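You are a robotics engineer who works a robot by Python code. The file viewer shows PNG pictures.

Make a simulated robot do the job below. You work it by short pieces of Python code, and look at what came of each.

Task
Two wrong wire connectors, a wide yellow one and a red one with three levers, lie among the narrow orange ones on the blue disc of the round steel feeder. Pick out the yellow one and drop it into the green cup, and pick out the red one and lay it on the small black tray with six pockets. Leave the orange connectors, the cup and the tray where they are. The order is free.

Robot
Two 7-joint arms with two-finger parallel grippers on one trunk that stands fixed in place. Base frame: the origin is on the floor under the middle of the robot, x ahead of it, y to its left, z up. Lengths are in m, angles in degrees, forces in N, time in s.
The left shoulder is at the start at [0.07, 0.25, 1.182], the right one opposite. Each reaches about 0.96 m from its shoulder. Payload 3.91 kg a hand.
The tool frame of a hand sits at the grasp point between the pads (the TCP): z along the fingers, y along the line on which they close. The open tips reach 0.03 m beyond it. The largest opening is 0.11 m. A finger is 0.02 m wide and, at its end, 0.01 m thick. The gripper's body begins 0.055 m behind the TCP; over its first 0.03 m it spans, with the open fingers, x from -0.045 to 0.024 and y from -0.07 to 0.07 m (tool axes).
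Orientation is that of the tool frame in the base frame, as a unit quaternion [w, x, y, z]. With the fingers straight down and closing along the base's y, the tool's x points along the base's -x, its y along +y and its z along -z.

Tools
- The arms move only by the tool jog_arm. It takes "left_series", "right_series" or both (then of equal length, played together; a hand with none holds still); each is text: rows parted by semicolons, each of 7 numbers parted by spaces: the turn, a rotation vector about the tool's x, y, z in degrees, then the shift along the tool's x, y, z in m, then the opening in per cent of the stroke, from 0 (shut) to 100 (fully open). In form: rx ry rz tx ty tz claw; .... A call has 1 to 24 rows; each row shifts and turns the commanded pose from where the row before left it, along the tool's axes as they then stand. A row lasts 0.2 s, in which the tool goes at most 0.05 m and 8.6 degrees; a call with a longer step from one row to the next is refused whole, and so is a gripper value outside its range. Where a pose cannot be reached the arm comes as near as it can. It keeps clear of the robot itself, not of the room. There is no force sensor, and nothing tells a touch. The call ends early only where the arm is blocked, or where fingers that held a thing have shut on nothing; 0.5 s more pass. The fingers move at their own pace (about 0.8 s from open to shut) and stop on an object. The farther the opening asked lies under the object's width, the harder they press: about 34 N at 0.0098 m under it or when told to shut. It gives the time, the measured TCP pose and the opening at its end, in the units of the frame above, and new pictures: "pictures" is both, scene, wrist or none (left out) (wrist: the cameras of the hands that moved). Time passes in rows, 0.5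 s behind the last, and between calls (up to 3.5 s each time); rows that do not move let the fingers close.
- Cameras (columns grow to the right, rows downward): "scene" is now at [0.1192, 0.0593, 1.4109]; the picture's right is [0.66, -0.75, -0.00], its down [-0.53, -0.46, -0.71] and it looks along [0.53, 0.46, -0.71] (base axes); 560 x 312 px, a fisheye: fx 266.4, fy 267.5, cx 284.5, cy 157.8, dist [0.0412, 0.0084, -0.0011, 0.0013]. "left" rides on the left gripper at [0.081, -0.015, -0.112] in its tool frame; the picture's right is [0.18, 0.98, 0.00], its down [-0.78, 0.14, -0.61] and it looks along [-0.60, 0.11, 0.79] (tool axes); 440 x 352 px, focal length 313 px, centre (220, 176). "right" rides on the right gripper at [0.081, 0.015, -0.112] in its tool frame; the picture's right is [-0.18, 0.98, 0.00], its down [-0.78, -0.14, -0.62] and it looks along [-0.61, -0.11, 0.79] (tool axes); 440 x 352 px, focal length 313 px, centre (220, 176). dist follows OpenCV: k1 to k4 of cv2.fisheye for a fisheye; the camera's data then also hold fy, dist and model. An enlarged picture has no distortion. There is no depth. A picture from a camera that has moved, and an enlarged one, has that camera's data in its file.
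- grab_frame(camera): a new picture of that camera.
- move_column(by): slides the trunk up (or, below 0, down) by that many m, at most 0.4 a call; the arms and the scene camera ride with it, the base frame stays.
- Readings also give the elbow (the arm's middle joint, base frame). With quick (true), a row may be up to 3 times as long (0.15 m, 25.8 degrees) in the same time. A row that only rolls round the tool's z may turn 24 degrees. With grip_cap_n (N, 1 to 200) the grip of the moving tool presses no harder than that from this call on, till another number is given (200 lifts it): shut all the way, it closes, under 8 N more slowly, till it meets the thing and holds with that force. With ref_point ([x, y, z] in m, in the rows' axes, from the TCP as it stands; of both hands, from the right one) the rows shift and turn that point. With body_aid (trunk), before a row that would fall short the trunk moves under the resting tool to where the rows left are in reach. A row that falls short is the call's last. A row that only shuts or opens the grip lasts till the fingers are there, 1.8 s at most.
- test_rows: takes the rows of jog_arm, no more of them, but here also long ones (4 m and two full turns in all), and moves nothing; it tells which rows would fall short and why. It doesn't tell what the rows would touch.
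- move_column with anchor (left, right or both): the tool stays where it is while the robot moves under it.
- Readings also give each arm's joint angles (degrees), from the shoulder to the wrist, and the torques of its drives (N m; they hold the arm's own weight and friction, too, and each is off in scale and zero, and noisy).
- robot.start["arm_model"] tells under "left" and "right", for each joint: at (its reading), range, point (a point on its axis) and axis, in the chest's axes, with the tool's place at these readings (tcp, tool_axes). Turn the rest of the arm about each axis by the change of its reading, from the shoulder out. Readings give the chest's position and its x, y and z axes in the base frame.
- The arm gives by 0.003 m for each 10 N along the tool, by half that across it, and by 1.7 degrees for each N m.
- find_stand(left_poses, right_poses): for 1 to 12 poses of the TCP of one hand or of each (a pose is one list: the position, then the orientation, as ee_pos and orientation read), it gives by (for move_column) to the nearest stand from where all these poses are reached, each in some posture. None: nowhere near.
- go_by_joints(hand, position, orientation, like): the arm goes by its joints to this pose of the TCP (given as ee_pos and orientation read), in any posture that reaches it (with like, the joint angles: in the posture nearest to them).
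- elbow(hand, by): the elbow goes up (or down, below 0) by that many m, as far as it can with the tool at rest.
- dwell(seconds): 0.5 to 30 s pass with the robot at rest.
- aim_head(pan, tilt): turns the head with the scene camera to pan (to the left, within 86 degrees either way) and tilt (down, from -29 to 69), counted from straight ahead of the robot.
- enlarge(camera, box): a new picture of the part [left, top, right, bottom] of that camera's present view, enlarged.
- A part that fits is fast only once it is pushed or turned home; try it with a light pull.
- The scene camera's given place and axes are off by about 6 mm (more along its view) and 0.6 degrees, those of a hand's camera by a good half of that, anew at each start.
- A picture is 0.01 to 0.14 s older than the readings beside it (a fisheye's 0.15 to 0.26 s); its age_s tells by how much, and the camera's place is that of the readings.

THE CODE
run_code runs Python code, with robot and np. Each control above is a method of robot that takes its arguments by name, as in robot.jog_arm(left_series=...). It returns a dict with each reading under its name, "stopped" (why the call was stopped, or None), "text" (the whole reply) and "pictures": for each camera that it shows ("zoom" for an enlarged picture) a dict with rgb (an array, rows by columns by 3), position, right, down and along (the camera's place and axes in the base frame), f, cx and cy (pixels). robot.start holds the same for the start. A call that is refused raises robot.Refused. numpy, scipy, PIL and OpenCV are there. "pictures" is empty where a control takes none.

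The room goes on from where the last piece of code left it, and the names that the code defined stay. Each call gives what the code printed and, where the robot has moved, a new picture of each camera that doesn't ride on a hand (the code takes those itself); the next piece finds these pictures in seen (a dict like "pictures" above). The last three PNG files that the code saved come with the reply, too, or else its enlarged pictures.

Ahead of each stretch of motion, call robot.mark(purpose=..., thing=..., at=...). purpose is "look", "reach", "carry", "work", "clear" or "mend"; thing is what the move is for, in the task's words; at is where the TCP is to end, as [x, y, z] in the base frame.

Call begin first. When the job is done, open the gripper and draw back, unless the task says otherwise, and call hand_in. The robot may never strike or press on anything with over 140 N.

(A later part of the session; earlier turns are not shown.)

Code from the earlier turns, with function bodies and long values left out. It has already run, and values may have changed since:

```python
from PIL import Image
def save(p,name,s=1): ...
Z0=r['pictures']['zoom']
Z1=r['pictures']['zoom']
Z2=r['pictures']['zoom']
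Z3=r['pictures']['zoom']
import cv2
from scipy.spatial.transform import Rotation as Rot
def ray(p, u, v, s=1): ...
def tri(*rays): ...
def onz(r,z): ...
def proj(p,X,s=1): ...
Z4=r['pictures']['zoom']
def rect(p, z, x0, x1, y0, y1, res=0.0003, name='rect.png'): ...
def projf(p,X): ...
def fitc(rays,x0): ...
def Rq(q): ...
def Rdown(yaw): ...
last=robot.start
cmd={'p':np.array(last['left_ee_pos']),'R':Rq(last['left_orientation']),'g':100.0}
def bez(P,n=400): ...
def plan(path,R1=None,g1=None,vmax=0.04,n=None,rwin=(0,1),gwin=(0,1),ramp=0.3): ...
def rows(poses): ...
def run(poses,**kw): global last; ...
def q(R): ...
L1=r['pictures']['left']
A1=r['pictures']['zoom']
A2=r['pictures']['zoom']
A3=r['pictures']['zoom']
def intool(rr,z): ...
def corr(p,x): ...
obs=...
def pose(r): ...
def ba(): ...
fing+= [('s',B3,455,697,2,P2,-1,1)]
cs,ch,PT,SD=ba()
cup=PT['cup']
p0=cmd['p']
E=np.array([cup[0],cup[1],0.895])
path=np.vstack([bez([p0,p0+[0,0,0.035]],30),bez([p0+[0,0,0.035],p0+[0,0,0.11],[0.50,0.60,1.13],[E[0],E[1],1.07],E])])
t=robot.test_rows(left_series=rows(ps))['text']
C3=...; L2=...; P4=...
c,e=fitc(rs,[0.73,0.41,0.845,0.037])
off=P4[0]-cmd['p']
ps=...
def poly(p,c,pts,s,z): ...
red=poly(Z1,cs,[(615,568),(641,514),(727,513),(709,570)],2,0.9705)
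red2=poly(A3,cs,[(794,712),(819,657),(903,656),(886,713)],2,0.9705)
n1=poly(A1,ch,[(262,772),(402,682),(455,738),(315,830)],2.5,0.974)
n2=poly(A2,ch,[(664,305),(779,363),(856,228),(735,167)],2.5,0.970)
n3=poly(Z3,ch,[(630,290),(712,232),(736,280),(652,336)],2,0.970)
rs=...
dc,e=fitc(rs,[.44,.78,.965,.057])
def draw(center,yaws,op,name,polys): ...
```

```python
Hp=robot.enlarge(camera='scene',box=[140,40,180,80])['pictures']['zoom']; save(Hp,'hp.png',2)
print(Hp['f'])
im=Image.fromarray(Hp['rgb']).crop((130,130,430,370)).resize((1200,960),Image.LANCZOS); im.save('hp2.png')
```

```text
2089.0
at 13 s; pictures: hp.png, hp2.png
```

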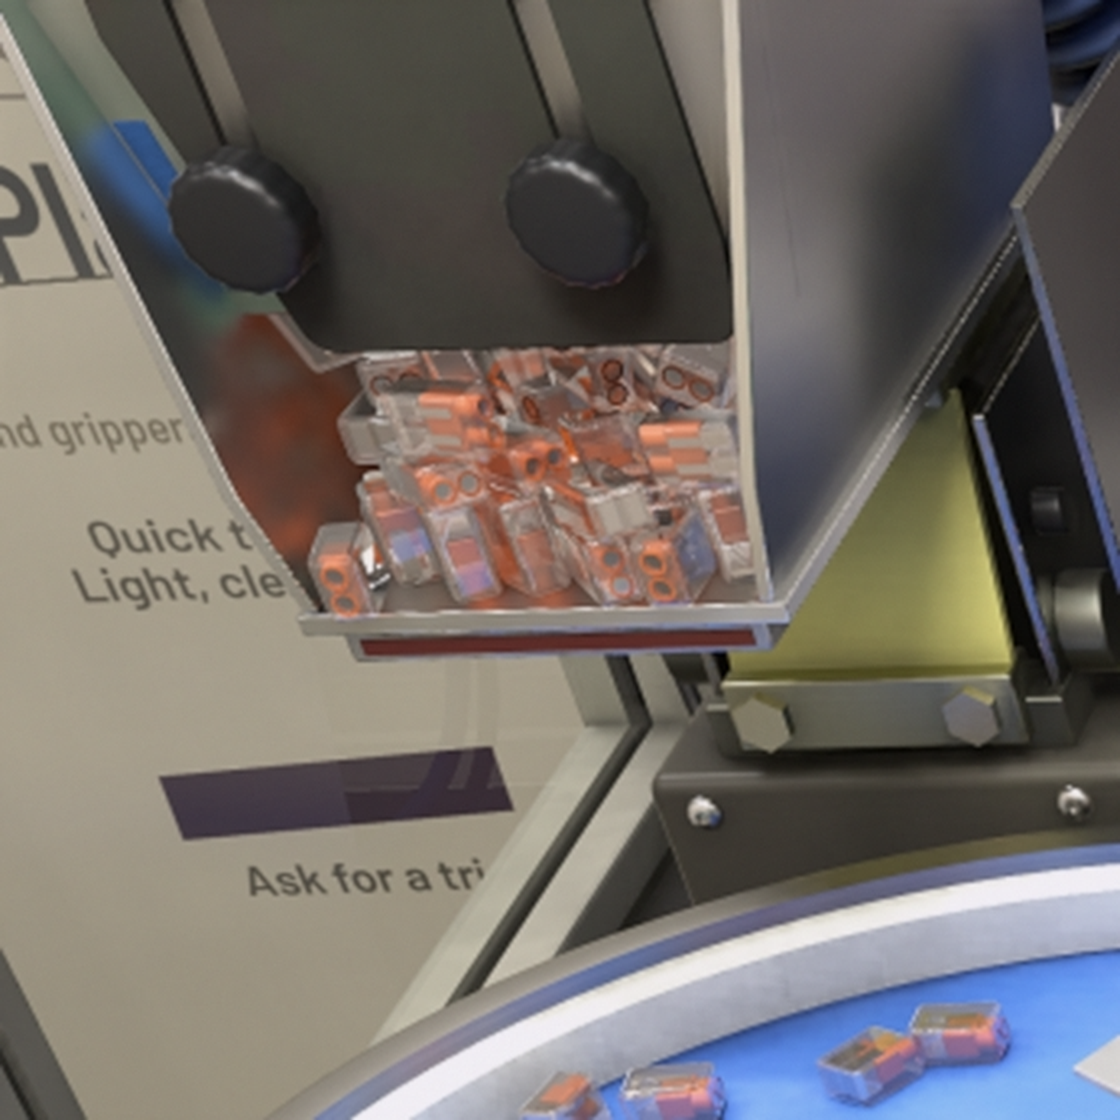

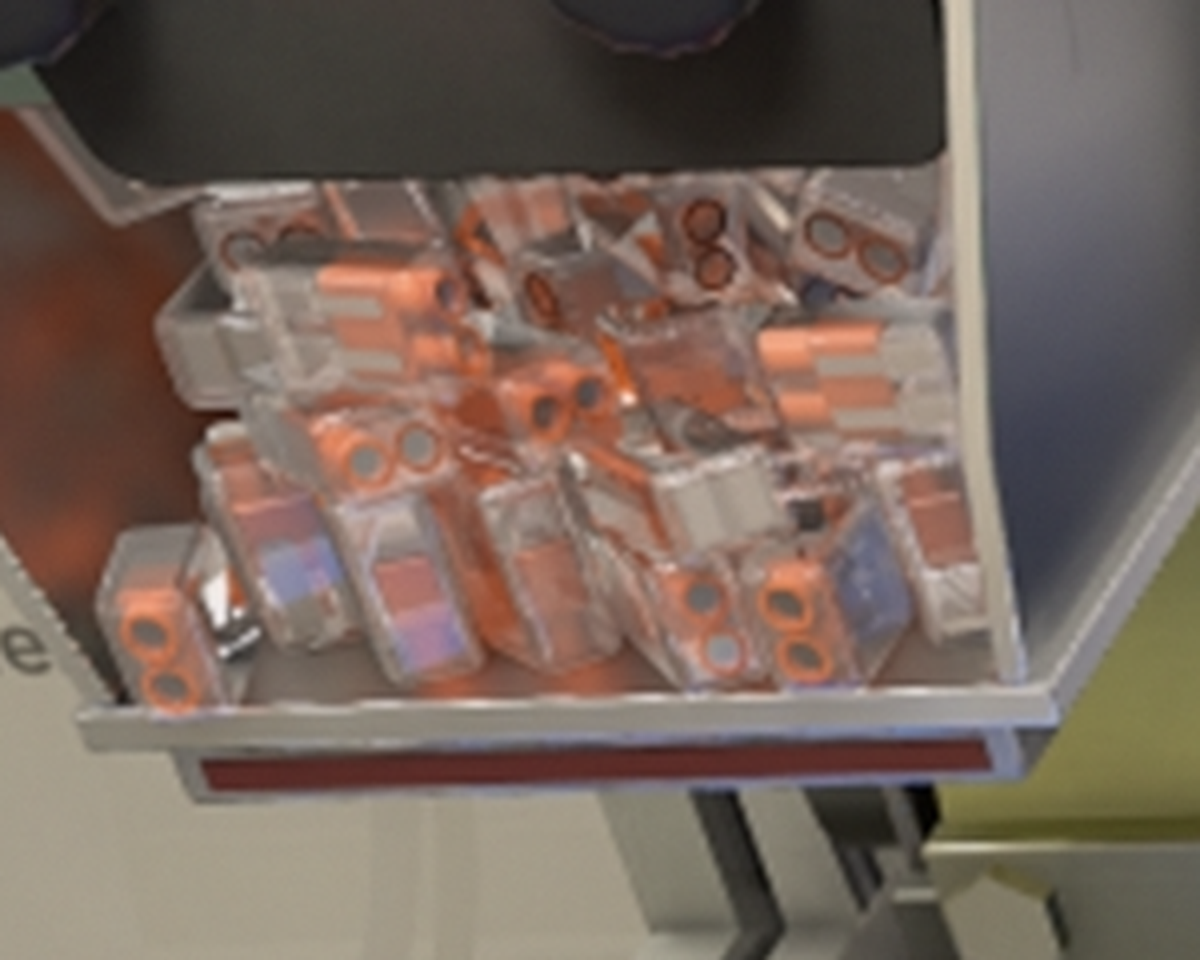

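```python
Hq=robot.enlarge(camera='scene',box=[125,15,215,105])['pictures']['zoom']; save(Hq,'hq.png',2)
robot.mark(purpose='look',thing='hopper over the feeder, near the red connector',at=list(map(float,last['left_ee_pos'])))
r=robot.aim_head(pan=76,tilt=40); S1=r['pictures']['scene']; print(S1['position'],Hq['position'])
X=onz(ray(Hq,280,280),1.09); u,v=projf(S1,X); print(u,v)
Hr=robot.enlarge(camera='scene',box=[int(u-45),int(v-45),int(u+45),int(v+45)])['pictures']['zoom']; save(Hr,'hr.png',2)
```

```text
[0.0781 0.089  1.4173] [0.121  0.0584 1.4099]
337.47084146210767 67.01671699833516
at 15 s; pictures: scene, hq.png, hr.png
```

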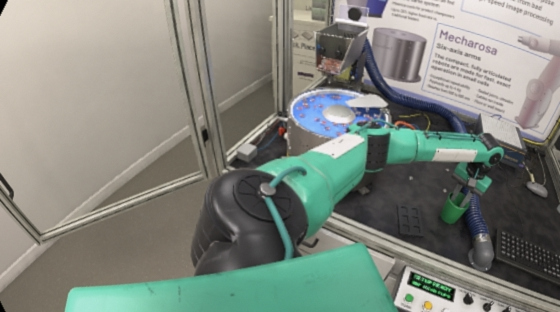

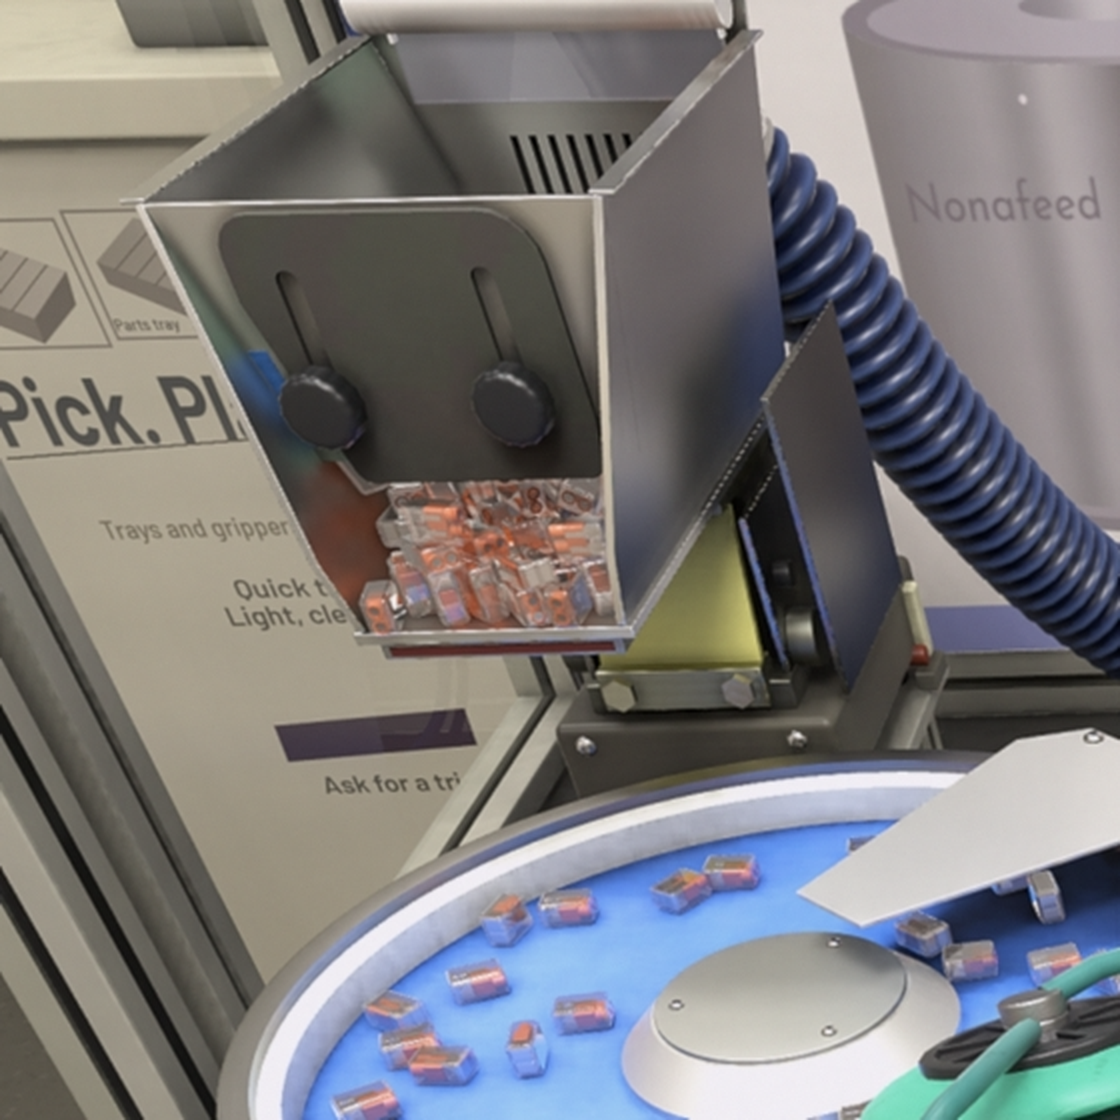

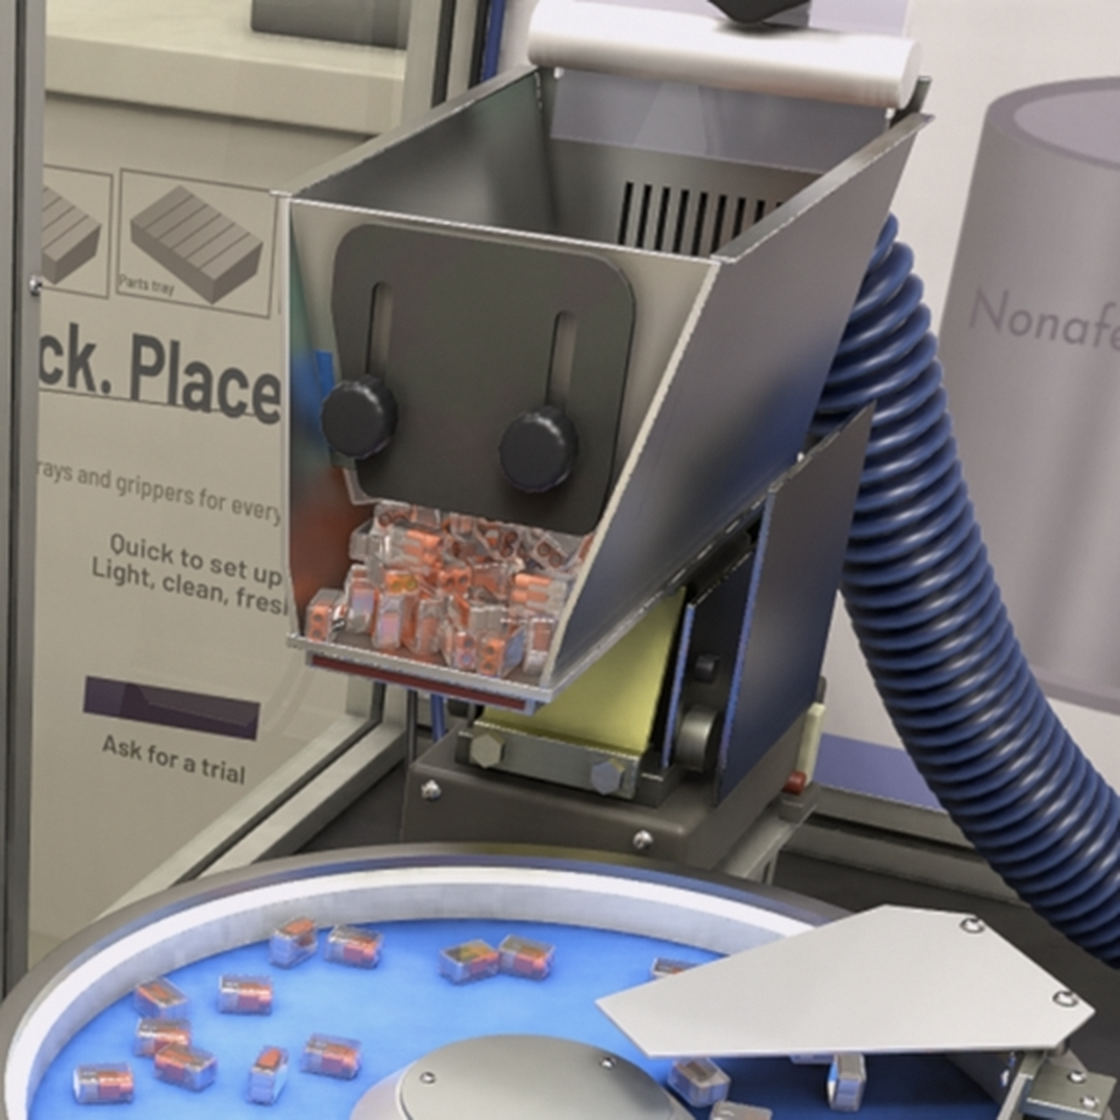

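```python
for n,a,b in [('screw2',(835,942),(608,1062)),('screw3',(676,1004),(428,1078)),('lipL',(355,633),(287,636)),('lipR',(633,627),(553,692)),('topL',(122,202),(271,193)),('topR',(611,193),(734,262)),('knobR',(510,405),(532,455)),('plate1',(797,892),(596,1001)),('plate2',(862,925),(648,1056))]:
    X,e=tri(ray(corr(Hq,cs),*a,2),ray(corr(Hr,cs),*b,2)); d=X-red.mean(0)
    print(n,X,e,'along43',round(d[0]*0.731+d[1]*0.682,3),'along133',round(-d[0]*0.682+d[1]*0.731,3))
print(PT['screw2'])
```

```text
screw2 [0.4719 0.8014 0.9807] [0.0007, 0.0007] along43 0.116 along133 -0.028
screw3 [0.4099 0.7998 0.9847] [0.0009, 0.0009] along43 0.07 along133 0.013
lipL [0.4046 0.9373 1.0745] [0.0012, 0.0012] along43 0.159 along133 0.117
lipR [0.4653 0.8624 1.0783] [0.0007, 0.0007] along43 0.153 along133 0.021
topL [0.406  0.9847 1.1967] [0.0006, 0.0006] along43 0.193 along133 0.151
topR [0.5045 0.8651 1.1998] [0.0007, 0.0007] along43 0.183 along133 -0.003
knobR [0.4656 0.899  1.1396] [0.0016, 0.0016] along43 0.178 along133 0.048
plate1 [0.4623 0.7977 1.0053] [0.0007, 0.0007] along43 0.106 along133 -0.024
plate2 [0.4697 0.7731 0.9985] [0.0009, 0.0009] along43 0.095 along133 -0.047
[0.4697 0.7963 0.9841]
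at 15 s; pictures: none, as the robot has not moved
```

```python
rc=red.mean(0); p0=cmd['p']; E=np.array([rc[0]-0.0012,rc[1]-0.001,1.028])
path=np.vstack([bez([p0,p0+[0,0,0.045]],30),bez([p0+[0,0,0.045],[p0[0],p0[1],1.07],[0.53,0.59,1.12],[E[0],E[1],1.10],E])])
ps=plan(path,Rdown(-46),21,vmax=0.046,ramp=0.22,rwin=(0.15,0.9),gwin=(0.15,0.16))
for p,_,g in ps: print(p,round(np.linalg.norm(p[:2]-[0.44,0.78]),3),g)
t=robot.test_rows(left_series=rows(ps))['text']; print(t,len(ps))
if 'every row' in t:
    robot.mark(purpose='reach',thing='red connector with three levers',at=[float(E[0]),float(E[1]),0.994])
    r=run(ps); P5=pose(r); L3=r['pictures']['left']; save(L3,'l3.png',2.5)
    D1=robot.enlarge(camera='left',box=[145,55,295,175])['pictures']['zoom']; save(D1,'d1.png',2.5)
    u,v=projf(S1,rc+[0,0,0.02])
    D3=robot.enlarge(camera='scene',box=[int(u-28),int(v-28),int(u+28),int(v+28)])['pictures']['zoom']; save(D3,'d3.png',2)
```

```text
[0.7336 0.4154 0.8614] 0.468 25.0
[0.7336 0.4154 0.877 ] 0.468 25.0
[0.7336 0.4154 0.9031] 0.468 25.0
[0.7294 0.4189 0.939 ] 0.463 25.0
[0.7148 0.4316 0.9779] 0.444 21.0
[0.6922 0.4512 1.0094] 0.414 21.0
[0.6651 0.4749 1.0338] 0.379 21.0
[0.6355 0.5008 1.0524] 0.341 21.0
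[0.6045 0.528  1.0664] 0.301 21.0
[0.5728 0.5561 1.0766] 0.26 21.0
[0.5406 0.5846 1.0834] 0.22 21.0
[0.5082 0.6135 1.0872] 0.18 21.0
[0.4758 0.6426 1.0877] 0.142 21.0
[0.4435 0.6717 1.0846] 0.108 21.0
[0.4118 0.7005 1.0766] 0.084 21.0
[0.3867 0.7234 1.0636] 0.078 21.0
[0.3719 0.737  1.0473] 0.081 21.0
[0.3672 0.7413 1.0332] 0.082 21.0
[0.3669 0.7416 1.028 ] 0.083 21.0
every row is in reach 19
stopped None t 18.8 pos [0.3667, 0.7424, 1.0293] cmd [0.3669 0.7416 1.028 ] rot err [-0.1054  0.0447 -0.0062] open 0.0233
joints [68.7, 103.2, -68.3, 90.5, 94.7, -90.6, -57.8] torq [4.54, 13.77, 12.99, -0.34, -0.19, 0.42, -0.21] elbow [0.0044, 0.6448, 1.2143] chest [0.0035, 0.0031, 1.1808]
at 19 s; pictures: scene, l3.png, d1.png, d3.png
```

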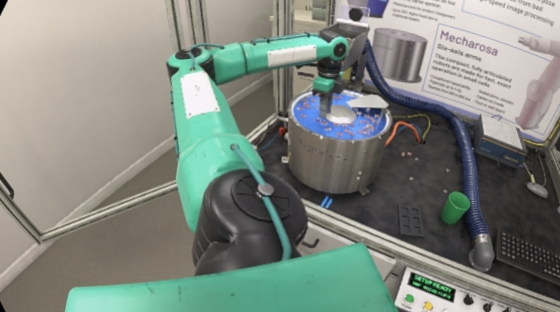

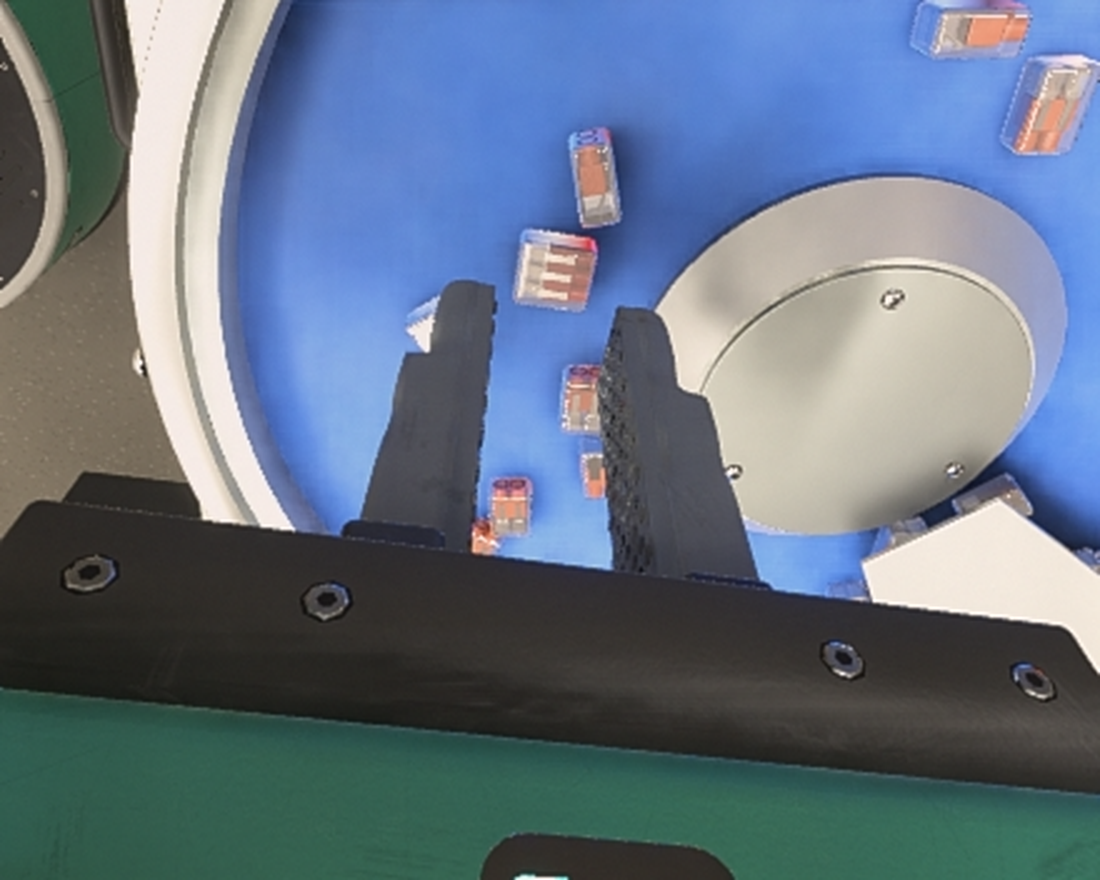

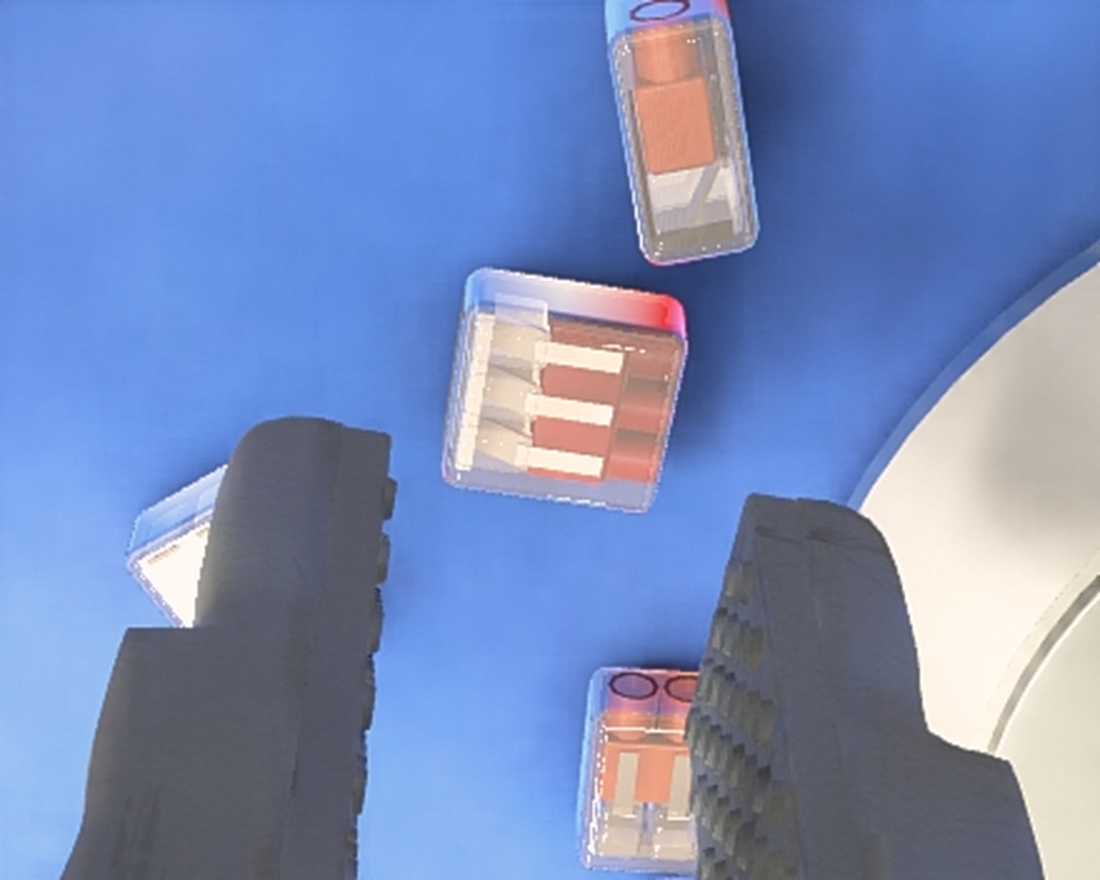

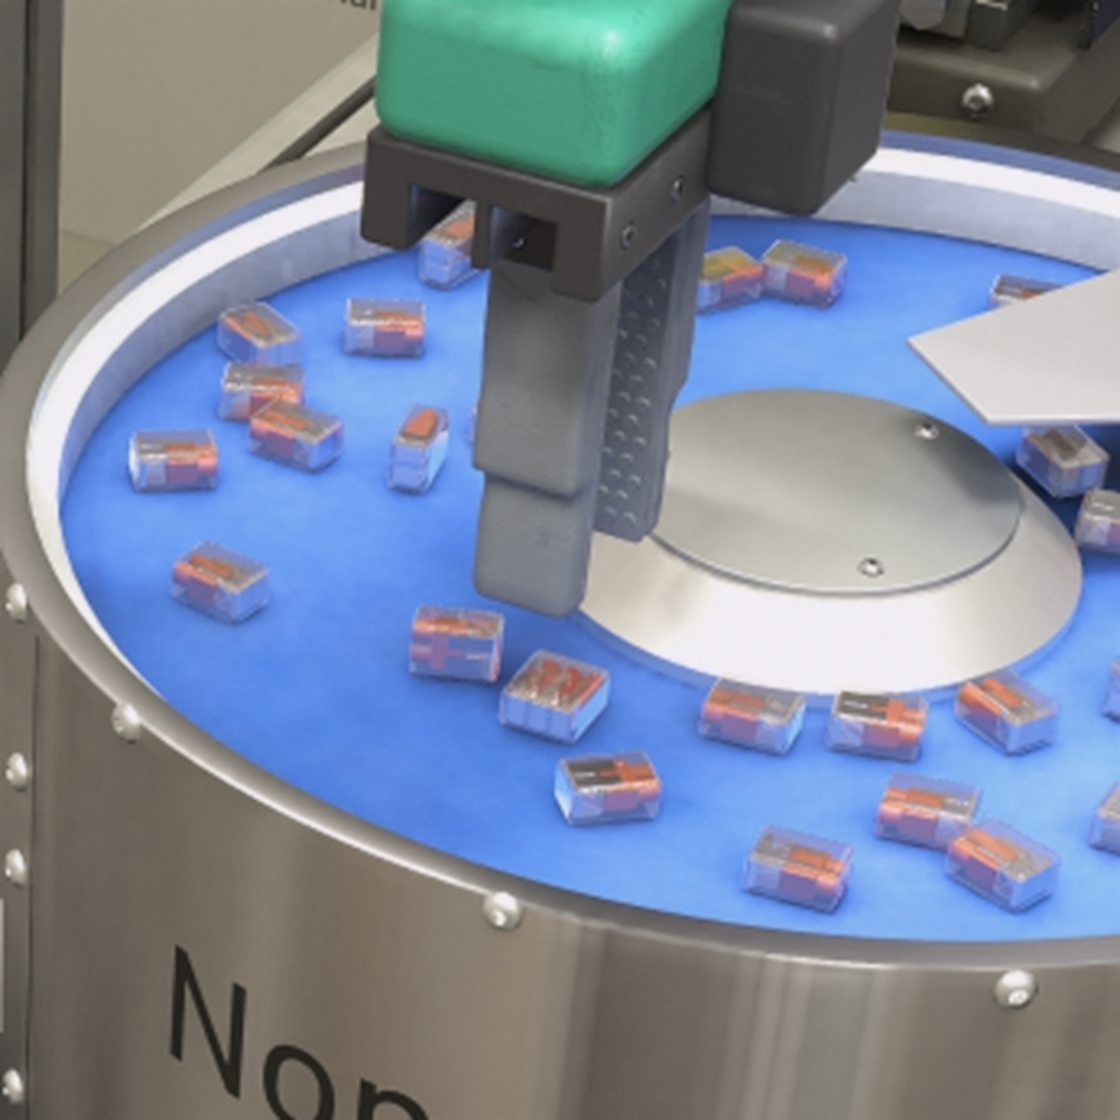

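```python
obs['screw1']+= [('h',L3,733,471,2.5),('s',D3,872,567,2)]
obs['screw2']+= [('h',L3,954,469,2.5),('s',D3,926,431,2)]
obs['screw3']=[('h',L3,892,298,2.5),('s',Z1,686,271,2),('s',A3,864,418,2)]
rcs=[(461,302),(688,335),(651,514),(441,484)]
for i,(a,b,c) in enumerate(zip(rcs,[(615,568),(641,514),(727,513),(709,570)],[(500,693),(538,648),(610,670),(573,715)])):
    obs['R%d'%i]=[('h',D1,*a,2.5),('s',Z1,*b,2),('s',D3,*c,2)]
fing+=[('h',D1,389,435,2.5,P5,1,-1),('h',D1,748,494,2.5,P5,1,1)]
cs,ch,PT,SD=ba()
for n in ['R0','R1','R2','R3','Y1','Y3','a1','screw1','screw2','screw3','trayA','trayB','trayC','trayD','cup']: print(n,PT[n],SD[n])
zt=np.mean([PT['R%d'%i][2] for i in range(4)])
red=poly(D1,ch,rcs,2.5,zt); rc=red.mean(0); print(rc,[round(np.degrees(np.arctan2(*(red[i]-red[i-1])[1::-1])),1) for i in range(4)],[round(np.linalg.norm(red[i]-red[i-1]),4) for i in range(4)])
print('in tool',P5[1].inv().apply(rc-P5[0]))
n1=poly(D1,ch,[(610,35),(722,12),(760,248),(645,268)],2.5,zt+0.0035)
cen=np.mean([PT['screw%d'%i] for i in (1,2,3)],0); print('dome centre',cen)
for z in (0.962,0.965):
    dm=poly(D1,ch,[(848,500),(900,415),(985,322),(1095,243)],2.5,z); print(z,np.linalg.norm(dm[:,:2]-cen[:2],axis=1),P5[1].inv().apply(dm-rc))
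dc=np.r_[cen[:2],0.962,np.linalg.norm(poly(D1,ch,[(848,500),(900,415),(985,322)],2.5,0.9625)[:,:2]-cen[:2],axis=1).mean()]
draw(rc,[-46],0.0233,'map.png',[red,n1,n2,n3])
```

```text
cost 31.85195994978523 85 
 [ 0.0005 -0.0012 -0.0085  0.0002 -0.0011 -0.0016 -0.0013 -0.0013 -0.0008
  0.0007  0.0043  0.0013  0.0009] 
 [0.0032 0.003  0.001  0.0038 0.0035 0.0011 0.0004 0.0004 0.0008 0.0018
 0.0022 0.001  0.0002]
R0 [0.3554 0.7417 0.9706] [0.0004 0.0004 0.0008]
R1 [0.3682 0.7546 0.9704] [0.0005 0.0004 0.0008]
R2 [0.3795 0.7433 0.9705] [0.0005 0.0004 0.0008]
R3 [0.3673 0.7305 0.9699] [0.0005 0.0004 0.0008]
Y1 [0.2934 0.7613 0.9704] [0.0005 0.0005 0.0011]
Y3 [0.3167 0.7487 0.9702] [0.0006 0.0004 0.001 ]
a1 [0.3755 0.7143 0.9697] [0.0007 0.0005 0.0012]
screw1 [0.4375 0.7517 0.9811] [0.0005 0.0004 0.0007]
screw2 [0.4715 0.8002 0.9813] [0.0006 0.0005 0.0008]
screw3 [0.4124 0.8053 0.9814] [0.0006 0.0005 0.0008]
trayA [0.5696 0.5143 0.7695] [0.0017 0.0013 0.0025]
trayB [0.6396 0.4779 0.7703] [0.002  0.0014 0.0026]
trayC [0.586  0.3722 0.7689] [0.0017 0.001  0.0023]
trayD [0.5158 0.4084 0.769 ] [0.0014 0.001  0.0022]
cup [0.7308 0.4118 0.8436] [0.0023 0.0012 0.0023]
[0.3675 0.7425 0.9704] [np.float64(137.1), np.float64(45.5), np.float64(-44.6), np.float64(-134.9)] [np.float64(0.0162), np.float64(0.0183), np.float64(0.0163), np.float64(0.0178)]
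in tool [-0.0005  0.0008  0.0589]
dome centre [0.4404 0.7857 0.9813]
0.962 [0.0564 0.0567 0.0567 0.0562] [[-0.0079  0.0272  0.0083]
 [ 0.0008  0.0295  0.0083]
 [ 0.0102  0.0342  0.0083]
 [ 0.0184  0.041   0.0083]]
0.965 [0.0575 0.0579 0.0581 0.0577] [[-0.0064  0.0265  0.0053]
 [ 0.0022  0.0287  0.0053]
 [ 0.0114  0.0333  0.0053]
 [ 0.0195  0.04    0.0053]]
at 19 s; pictures: map.png
```

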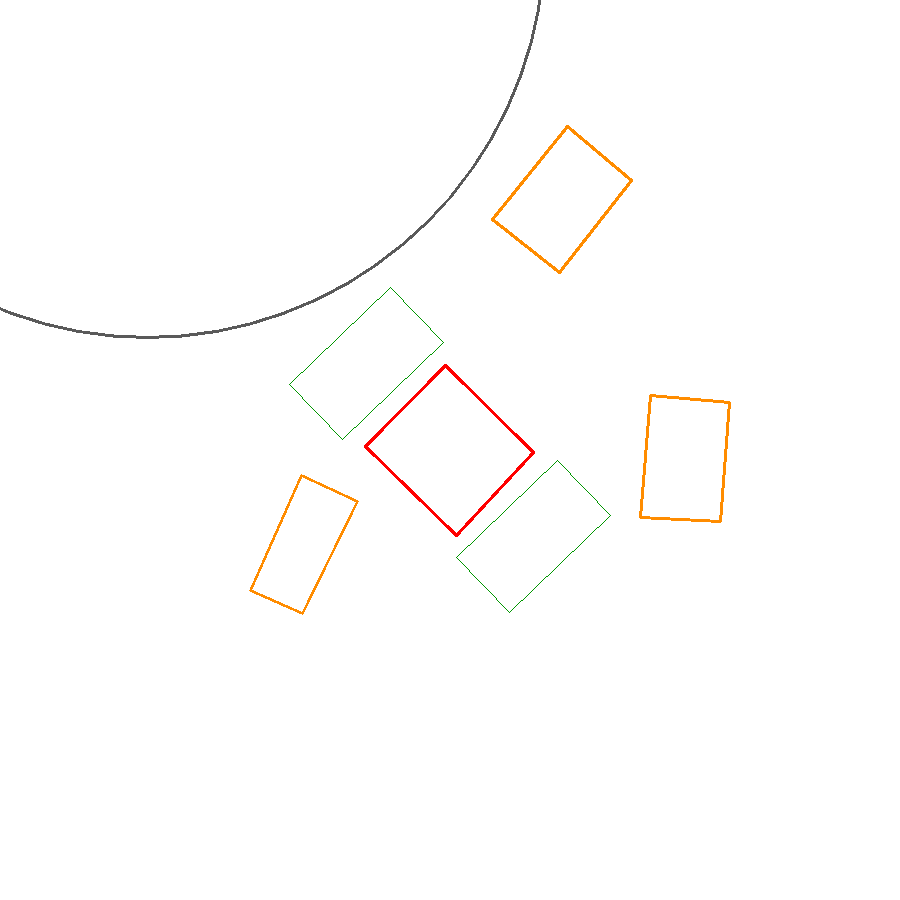

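```python
off=P5[0]-cmd['p']; G=np.array([rc[0],rc[1],1.0045])
r=run(plan(bez([cmd['p'],G-off+[0,0,0.012],G-off]),Rdown(-44.7),21,n=3),pictures='none'); P6=pose(r)
D4=robot.enlarge(camera='left',box=[145,70,295,190])['pictures']['zoom']
im=np.array(Image.fromarray(D4['rgb']).resize((1100,880),Image.LANCZOS))
pc=corr(D4,ch)
cv2.polylines(im,[np.array([proj(pc,X,2.5) for X in red]).astype(np.int32)],True,(255,0,0),1)
for sy in (-1,1):
    cv2.polylines(im,[np.array([proj(pc,P6[0]+P6[1].apply([x,sy*P6[2]/2,P6[0][2]-zt]),2.5) for x in (-.01,.01)]).astype(np.int32)],False,(0,255,0),1)
Image.fromarray(im).save('d4.png'); print(P6[1].inv().apply(rc-P6[0]))
```

```text
stopped None t 19.7 pos [0.3672, 0.7429, 1.0053] cmd [0.3678 0.7417 1.0032] rot err [-0.0624  0.1496 -0.2224] open 0.0233
joints [67.3, 103.0, -70.7, 90.4, 94.9, -87.1, -56.8] torq [4.5, 13.24, 13.54, -0.92, -0.11, 0.34, -0.3] elbow [0.0057, 0.6421, 1.2152] chest [0.0036, 0.0032, 1.1808]
[-0.0006  0.0001  0.0349]
at 20 s; pictures: scene, d4.png
```

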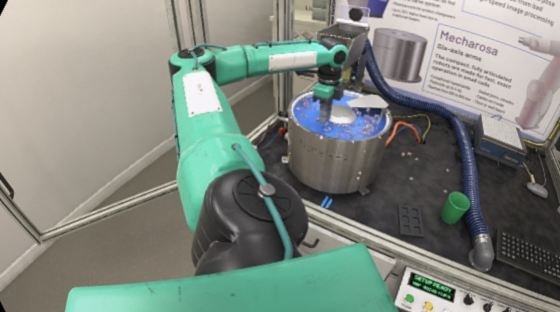

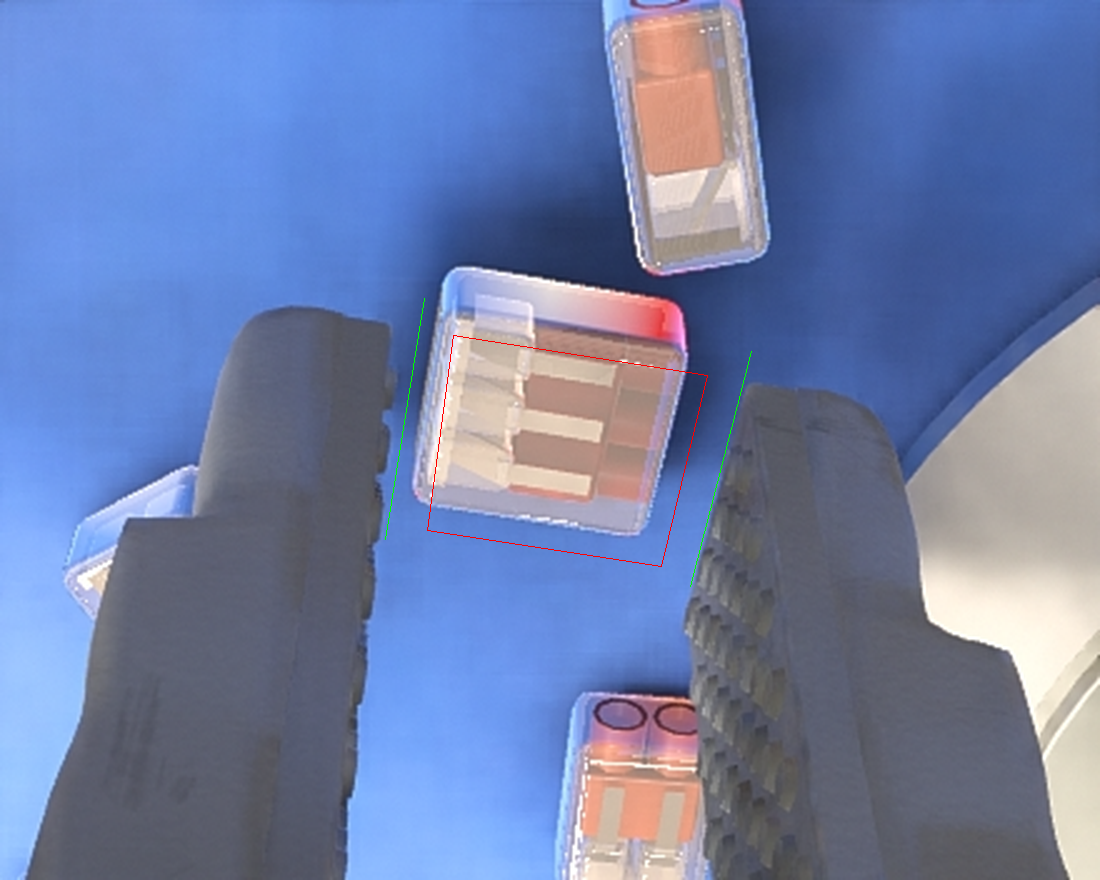

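```python
r=robot.enlarge(camera='left',box=[145,70,295,190]); D4=r['pictures']['zoom']; print(r['text'][:300])
im=np.array(Image.fromarray(D4['rgb']).resize((1100,880),Image.LANCZOS))
pc=corr(D4,ch)
cv2.polylines(im,[np.array([proj(pc,X,2.5) for X in red]).astype(np.int32)],True,(255,0,0),1)
Image.fromarray(im).save('d4.png')
redb=poly(D4,ch,[(436,312),(688,352),(642,538),(412,503)],2.5,zt); print(P6[1].inv().apply(redb.mean(0)-P6[0]),D4['position'])
```

```text
2.93 times; it has an f, cx and cy of its own
[ 0.0013 -0.0016  0.035 ] [0.2997 0.7894 1.1169]
at 20 s; pictures: d4.png
```

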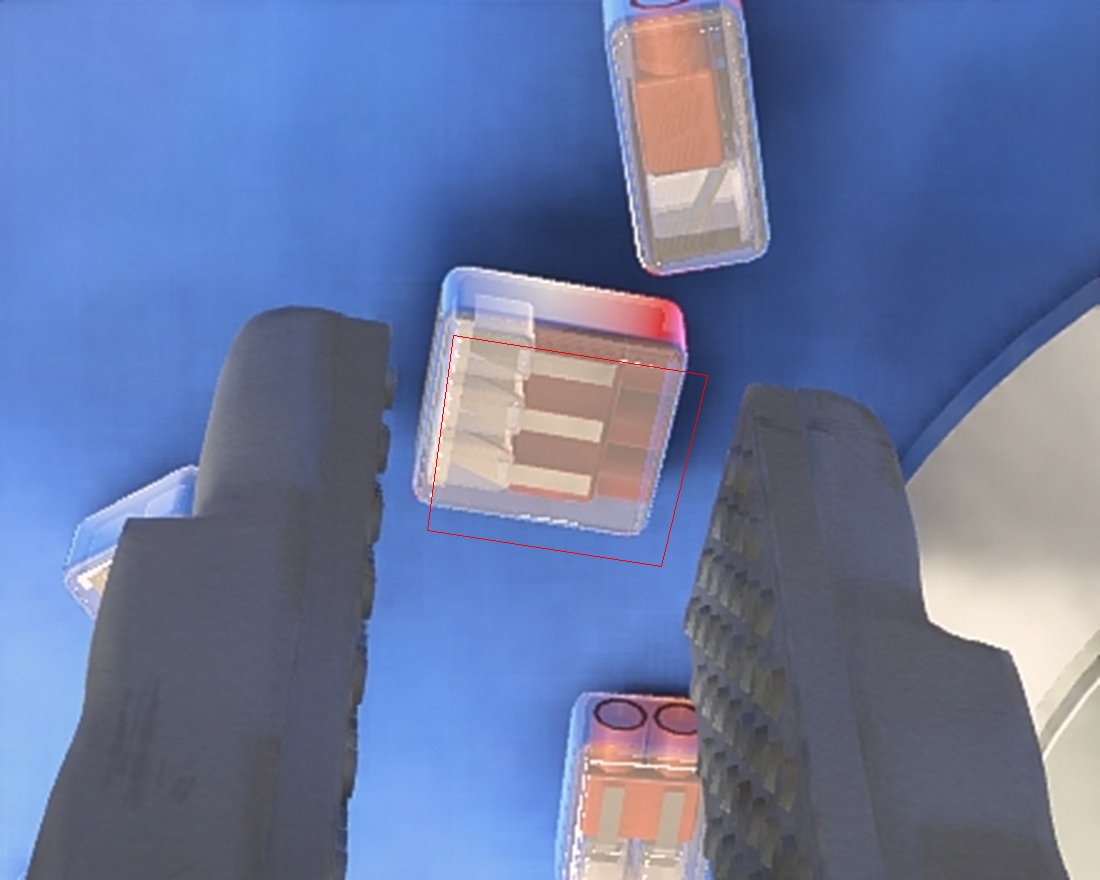

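```python
p0=cmd['p']; R=cmd['R']; dz=P6[0][2]-0.9942
ps=[(p0+R.apply([0.0008,-0.0017,0.0015]),R,21),(p0+R.apply([0.0008,-0.0018,0.006]),R,21),(p0+R.apply([0.0008,-0.0018,dz]),R,21)]
r=run(ps,pictures='none'); P7=pose(r)
D5=robot.enlarge(camera='left',box=[145,70,295,190])['pictures']['zoom']; save(D5,'d5.png',2.5)
D6=robot.enlarge(camera='scene',box=[int(u-28),int(v-28),int(u+28),int(v+28)])['pictures']['zoom']; save(D6,'d6.png',2)
```

```text
stopped None t 20.7 pos [0.3644, 0.7408, 0.9935] cmd [0.3659 0.741  0.9921] rot err [-0.0624  0.1496 -0.2224] open 0.0233
joints [66.6, 103.2, -72.0, 90.8, 95.1, -85.1, -56.8] torq [4.14, 14.04, 12.86, -0.34, -0.16, 0.43, -0.23] elbow [0.0054, 0.6451, 1.2177] chest [0.0035, 0.0031, 1.1808]
at 21 s; pictures: scene, d5.png, d6.png
```

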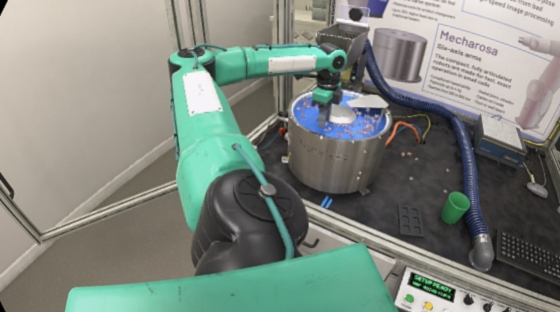

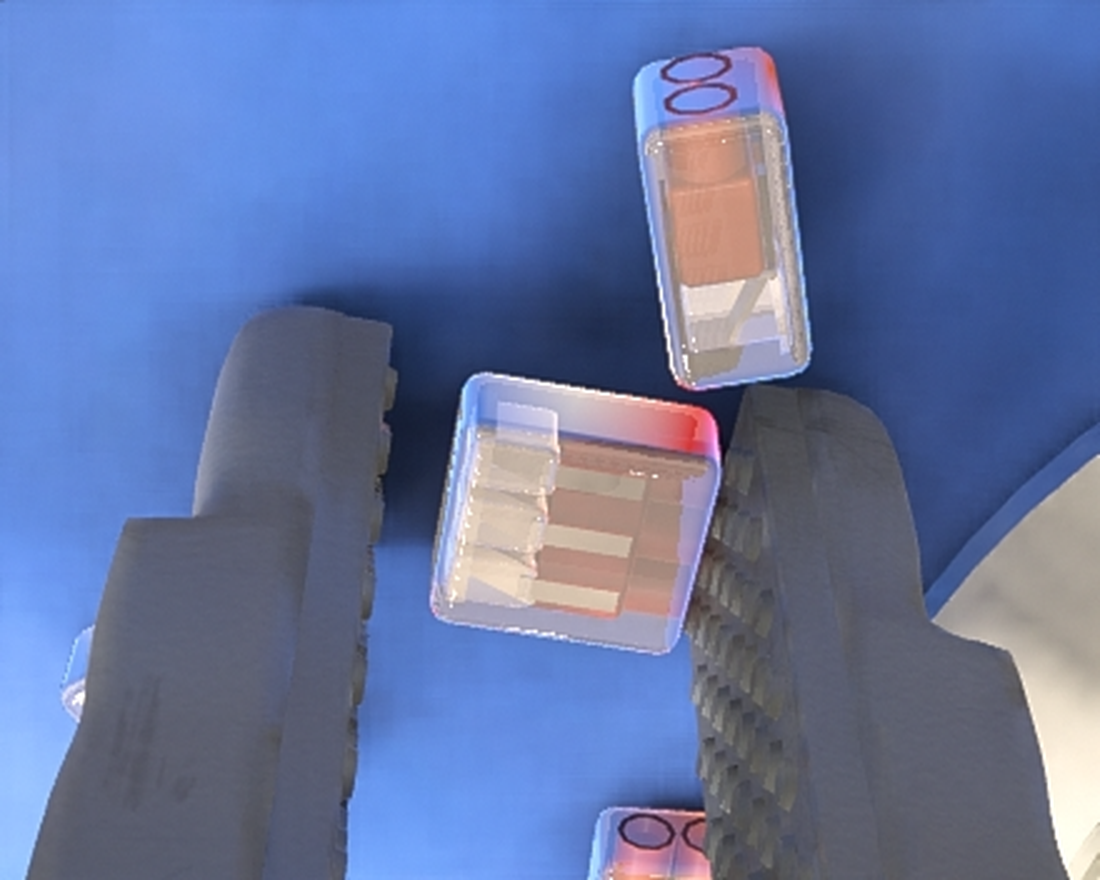

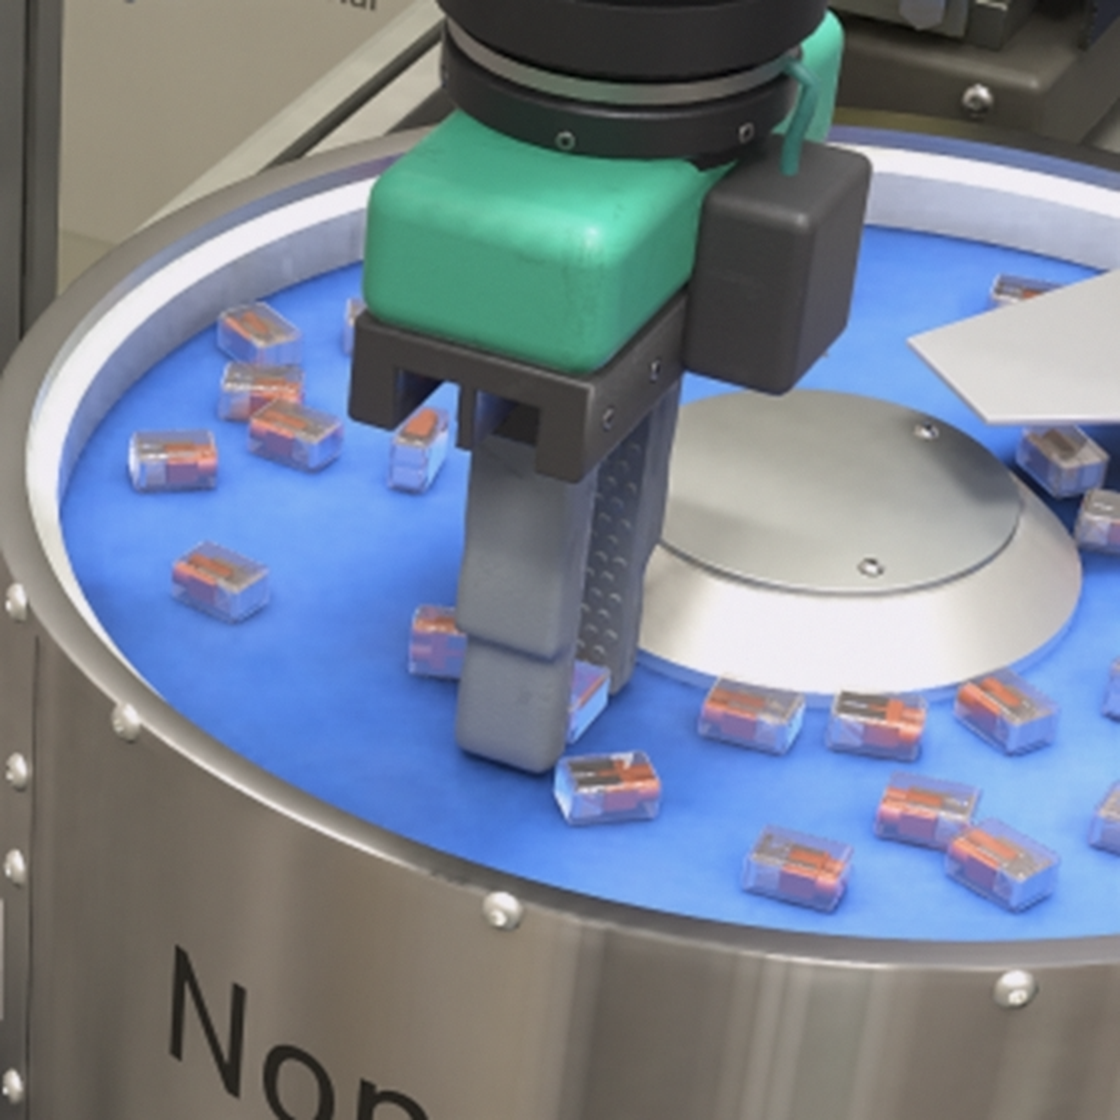

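```python
r=run([(cmd['p'],cmd['R'],0)],grip_cap_n=15,pictures='none'); P8=pose(r)
D7=robot.enlarge(camera='left',box=[145,70,295,190])['pictures']['zoom']; save(D7,'d7.png',2.5)
M=robot.start['arm_model']['left']
def fk(qd,chest=np.array([0.005,0.0035,1.1805])):
    R=Rot.identity(); t=np.zeros(3); pts=[];ax=[]
    for a0,a,p,w in zip(M['at'],qd,M['point'],M['axis']):
        p=np.array(p); w=np.array(w)/np.linalg.norm(w)
        pts.append(R.apply(p)+t+chest); ax.append(R.apply(w))
        Rj=Rot.from_rotvec(w*np.radians(a-a0)); t=t+R.apply(p-Rj.apply(p)); R=R*Rj
    return R.apply(M['tcp'])+t+chest,R*Rot.from_matrix(np.array(M['tool_axes']).T),np.array(pts),np.array(ax)
def sim(q0,poses):
    qd=np.array(q0,float); out=[]
    for p,R,_ in poses:
        for it in range(30):
            x,Rx,pts,ax=fk(qd); e=np.r_[p-x,(R*Rx.inv()).as_rotvec()]
            J=np.vstack([np.cross(ax,x-pts).T,ax.T]); qd+=np.degrees(np.linalg.pinv(J)@e)*0.3
        out.append(qd.copy())
    return out
def clear(qd):
    pts=fk(qd)[2]; P=np.vstack([np.linspace(pts[1],pts[3],30),np.linspace(pts[3],pts[5],30)])
    return np.min(np.hypot(np.maximum(0,np.linalg.norm(P[:,:2]-cen[:2],axis=1)-0.178),np.maximum(0,P[:,2]-0.99)))
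# check against the first carry
qs=sim([45.6,114.1,-64.7,94.3,106.3,-73.0,2.2],[(p,Rdown(20.5),0) for p in bez([[0.306,0.755,1.0],[0.306,0.755,1.1],[.5,.6,1.13],[.73,.41,1.07],[.73,.41,.897]],20)])
print(qs[-1],fk(qs[-1])[2][3],'real 69.4 41.2 -64.4 62.3 70.9 -92.7 37.8',clear([69.4,41.2,-64.4,62.3,70.9,-92.7,37.8]))
pk={}
for n,a,b in [('midR',[(372,681),(453,659),(494,737),(413,761)],[(446,327),(415,374),(338,325),(368,277)]),('midL',[(233,720),(315,697),(356,778),(274,802)],[(504,240),(470,291),(392,238),(424,187)])]:
    Q=np.array([tri(ray(corr(Z2,cs),*i,2),ray(corr(Z4,ch),*j,2.5))[0] for i,j in zip(a,b)]); pk[n]=Q; print(n,Q.mean(0),[round(np.linalg.norm(Q[i]-Q[i-1]),4) for i in range(4)])
T=pk['midR'].mean(0); p0=cmd['p']; E=np.array([T[0],T[1],0.84])
path=np.vstack([bez([p0,p0+[0,0,0.035]],30),bez([p0+[0,0,0.035],p0+[0,0,0.10],[0.50,0.56,1.13],[E[0],E[1],1.09],E])])
ps=plan(path,Rdown(-27),0,vmax=0.046,ramp=0.22,rwin=(0.15,0.85))
for (p,_,_),qd in zip(ps,sim(last['left_joint angles'],ps)): print(p,round(np.linalg.norm(p[:2]-cen[:2]),3),fk(qd)[2][3],round(clear(qd),3))
qd=sim(qd,[(E-[0,0,0.04],Rdown(-27),0)])[0]; print(qd,clear(qd))
```

```text
stopped None t 21.5 pos [0.3649, 0.7405, 0.9938] cmd [0.3659 0.741  0.9921] rot err [-0.1684  0.1932 -0.2224] open 0.0173
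joints [66.6, 103.1, -71.9, 90.6, 95.2, -85.4, -56.8] torq [4.48, 13.9, 13.48, -0.97, -0.16, 0.27, -0.18] elbow [0.0041, 0.6444, 1.2163] chest [0.0035, 0.0031, 1.1808]
[ 60.9128  35.8663 -45.0887  60.8283  56.4859 -99.9739  33.1572] [0.369  0.4741 1.0337] real 69.4 41.2 -64.4 62.3 70.9 -92.7 37.8 0.14746880876978383
midR [0.594  0.4351 0.7694] [np.float64(0.0282), np.float64(0.0215), np.float64(0.0284), np.float64(0.0209)]
midL [0.5615 0.4515 0.7699] [np.float64(0.0282), np.float64(0.0213), np.float64(0.0282), np.float64(0.0208)]
[0.3659 0.741  0.9981] 0.087 [0.0092 0.6451 1.2158] 0.198
[0.3659 0.741  1.0162] 0.087 [0.0083 0.645  1.2159] 0.216
[0.3698 0.7358 1.0448] 0.086 [0.0111 0.6455 1.2144] 0.239
[0.3901 0.7084 1.0689] 0.092 [0.0282 0.6482 1.2079] 0.252
[0.4156 0.674  1.0826] 0.114 [0.0533 0.6506 1.1992] 0.254
[0.4422 0.6383 1.0891] 0.147 [0.083  0.6511 1.1897] 0.248
[0.4691 0.6022 1.0894] 0.186 [0.1153 0.6489 1.1801] 0.237
[0.4958 0.5664 1.0833] 0.226 [0.1484 0.6437 1.1705] 0.222
[0.5214 0.5321 1.0696] 0.266 [0.1798 0.6358 1.1604] 0.206
[0.5447 0.5008 1.0472] 0.303 [0.2074 0.6261 1.1491] 0.188
[0.5641 0.4749 1.016 ] 0.334 [0.2288 0.6162 1.1362] 0.172
[0.5783 0.4559 0.9779] 0.357 [0.2434 0.6074 1.1218] 0.156
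[0.5874 0.4438 0.9355] 0.372 [0.2521 0.6002 1.1066] 0.139
[0.5921 0.4376 0.8941] 0.38 [0.2565 0.5944 1.0922] 0.124
[0.5936 0.4356 0.8641] 0.382 [0.2583 0.5906 1.0819] 0.114
[0.5939 0.4352 0.846 ] 0.383 [0.259  0.5884 1.0757] 0.108
[0.594  0.4351 0.84  ] 0.383 [0.2592 0.5876 1.0737] 0.106
[ 55.0853  58.3186 -68.862   86.961   72.9638 -80.0726  -0.2345] 0.0956970615809996
at 22 s; pictures: scene, d7.png
```

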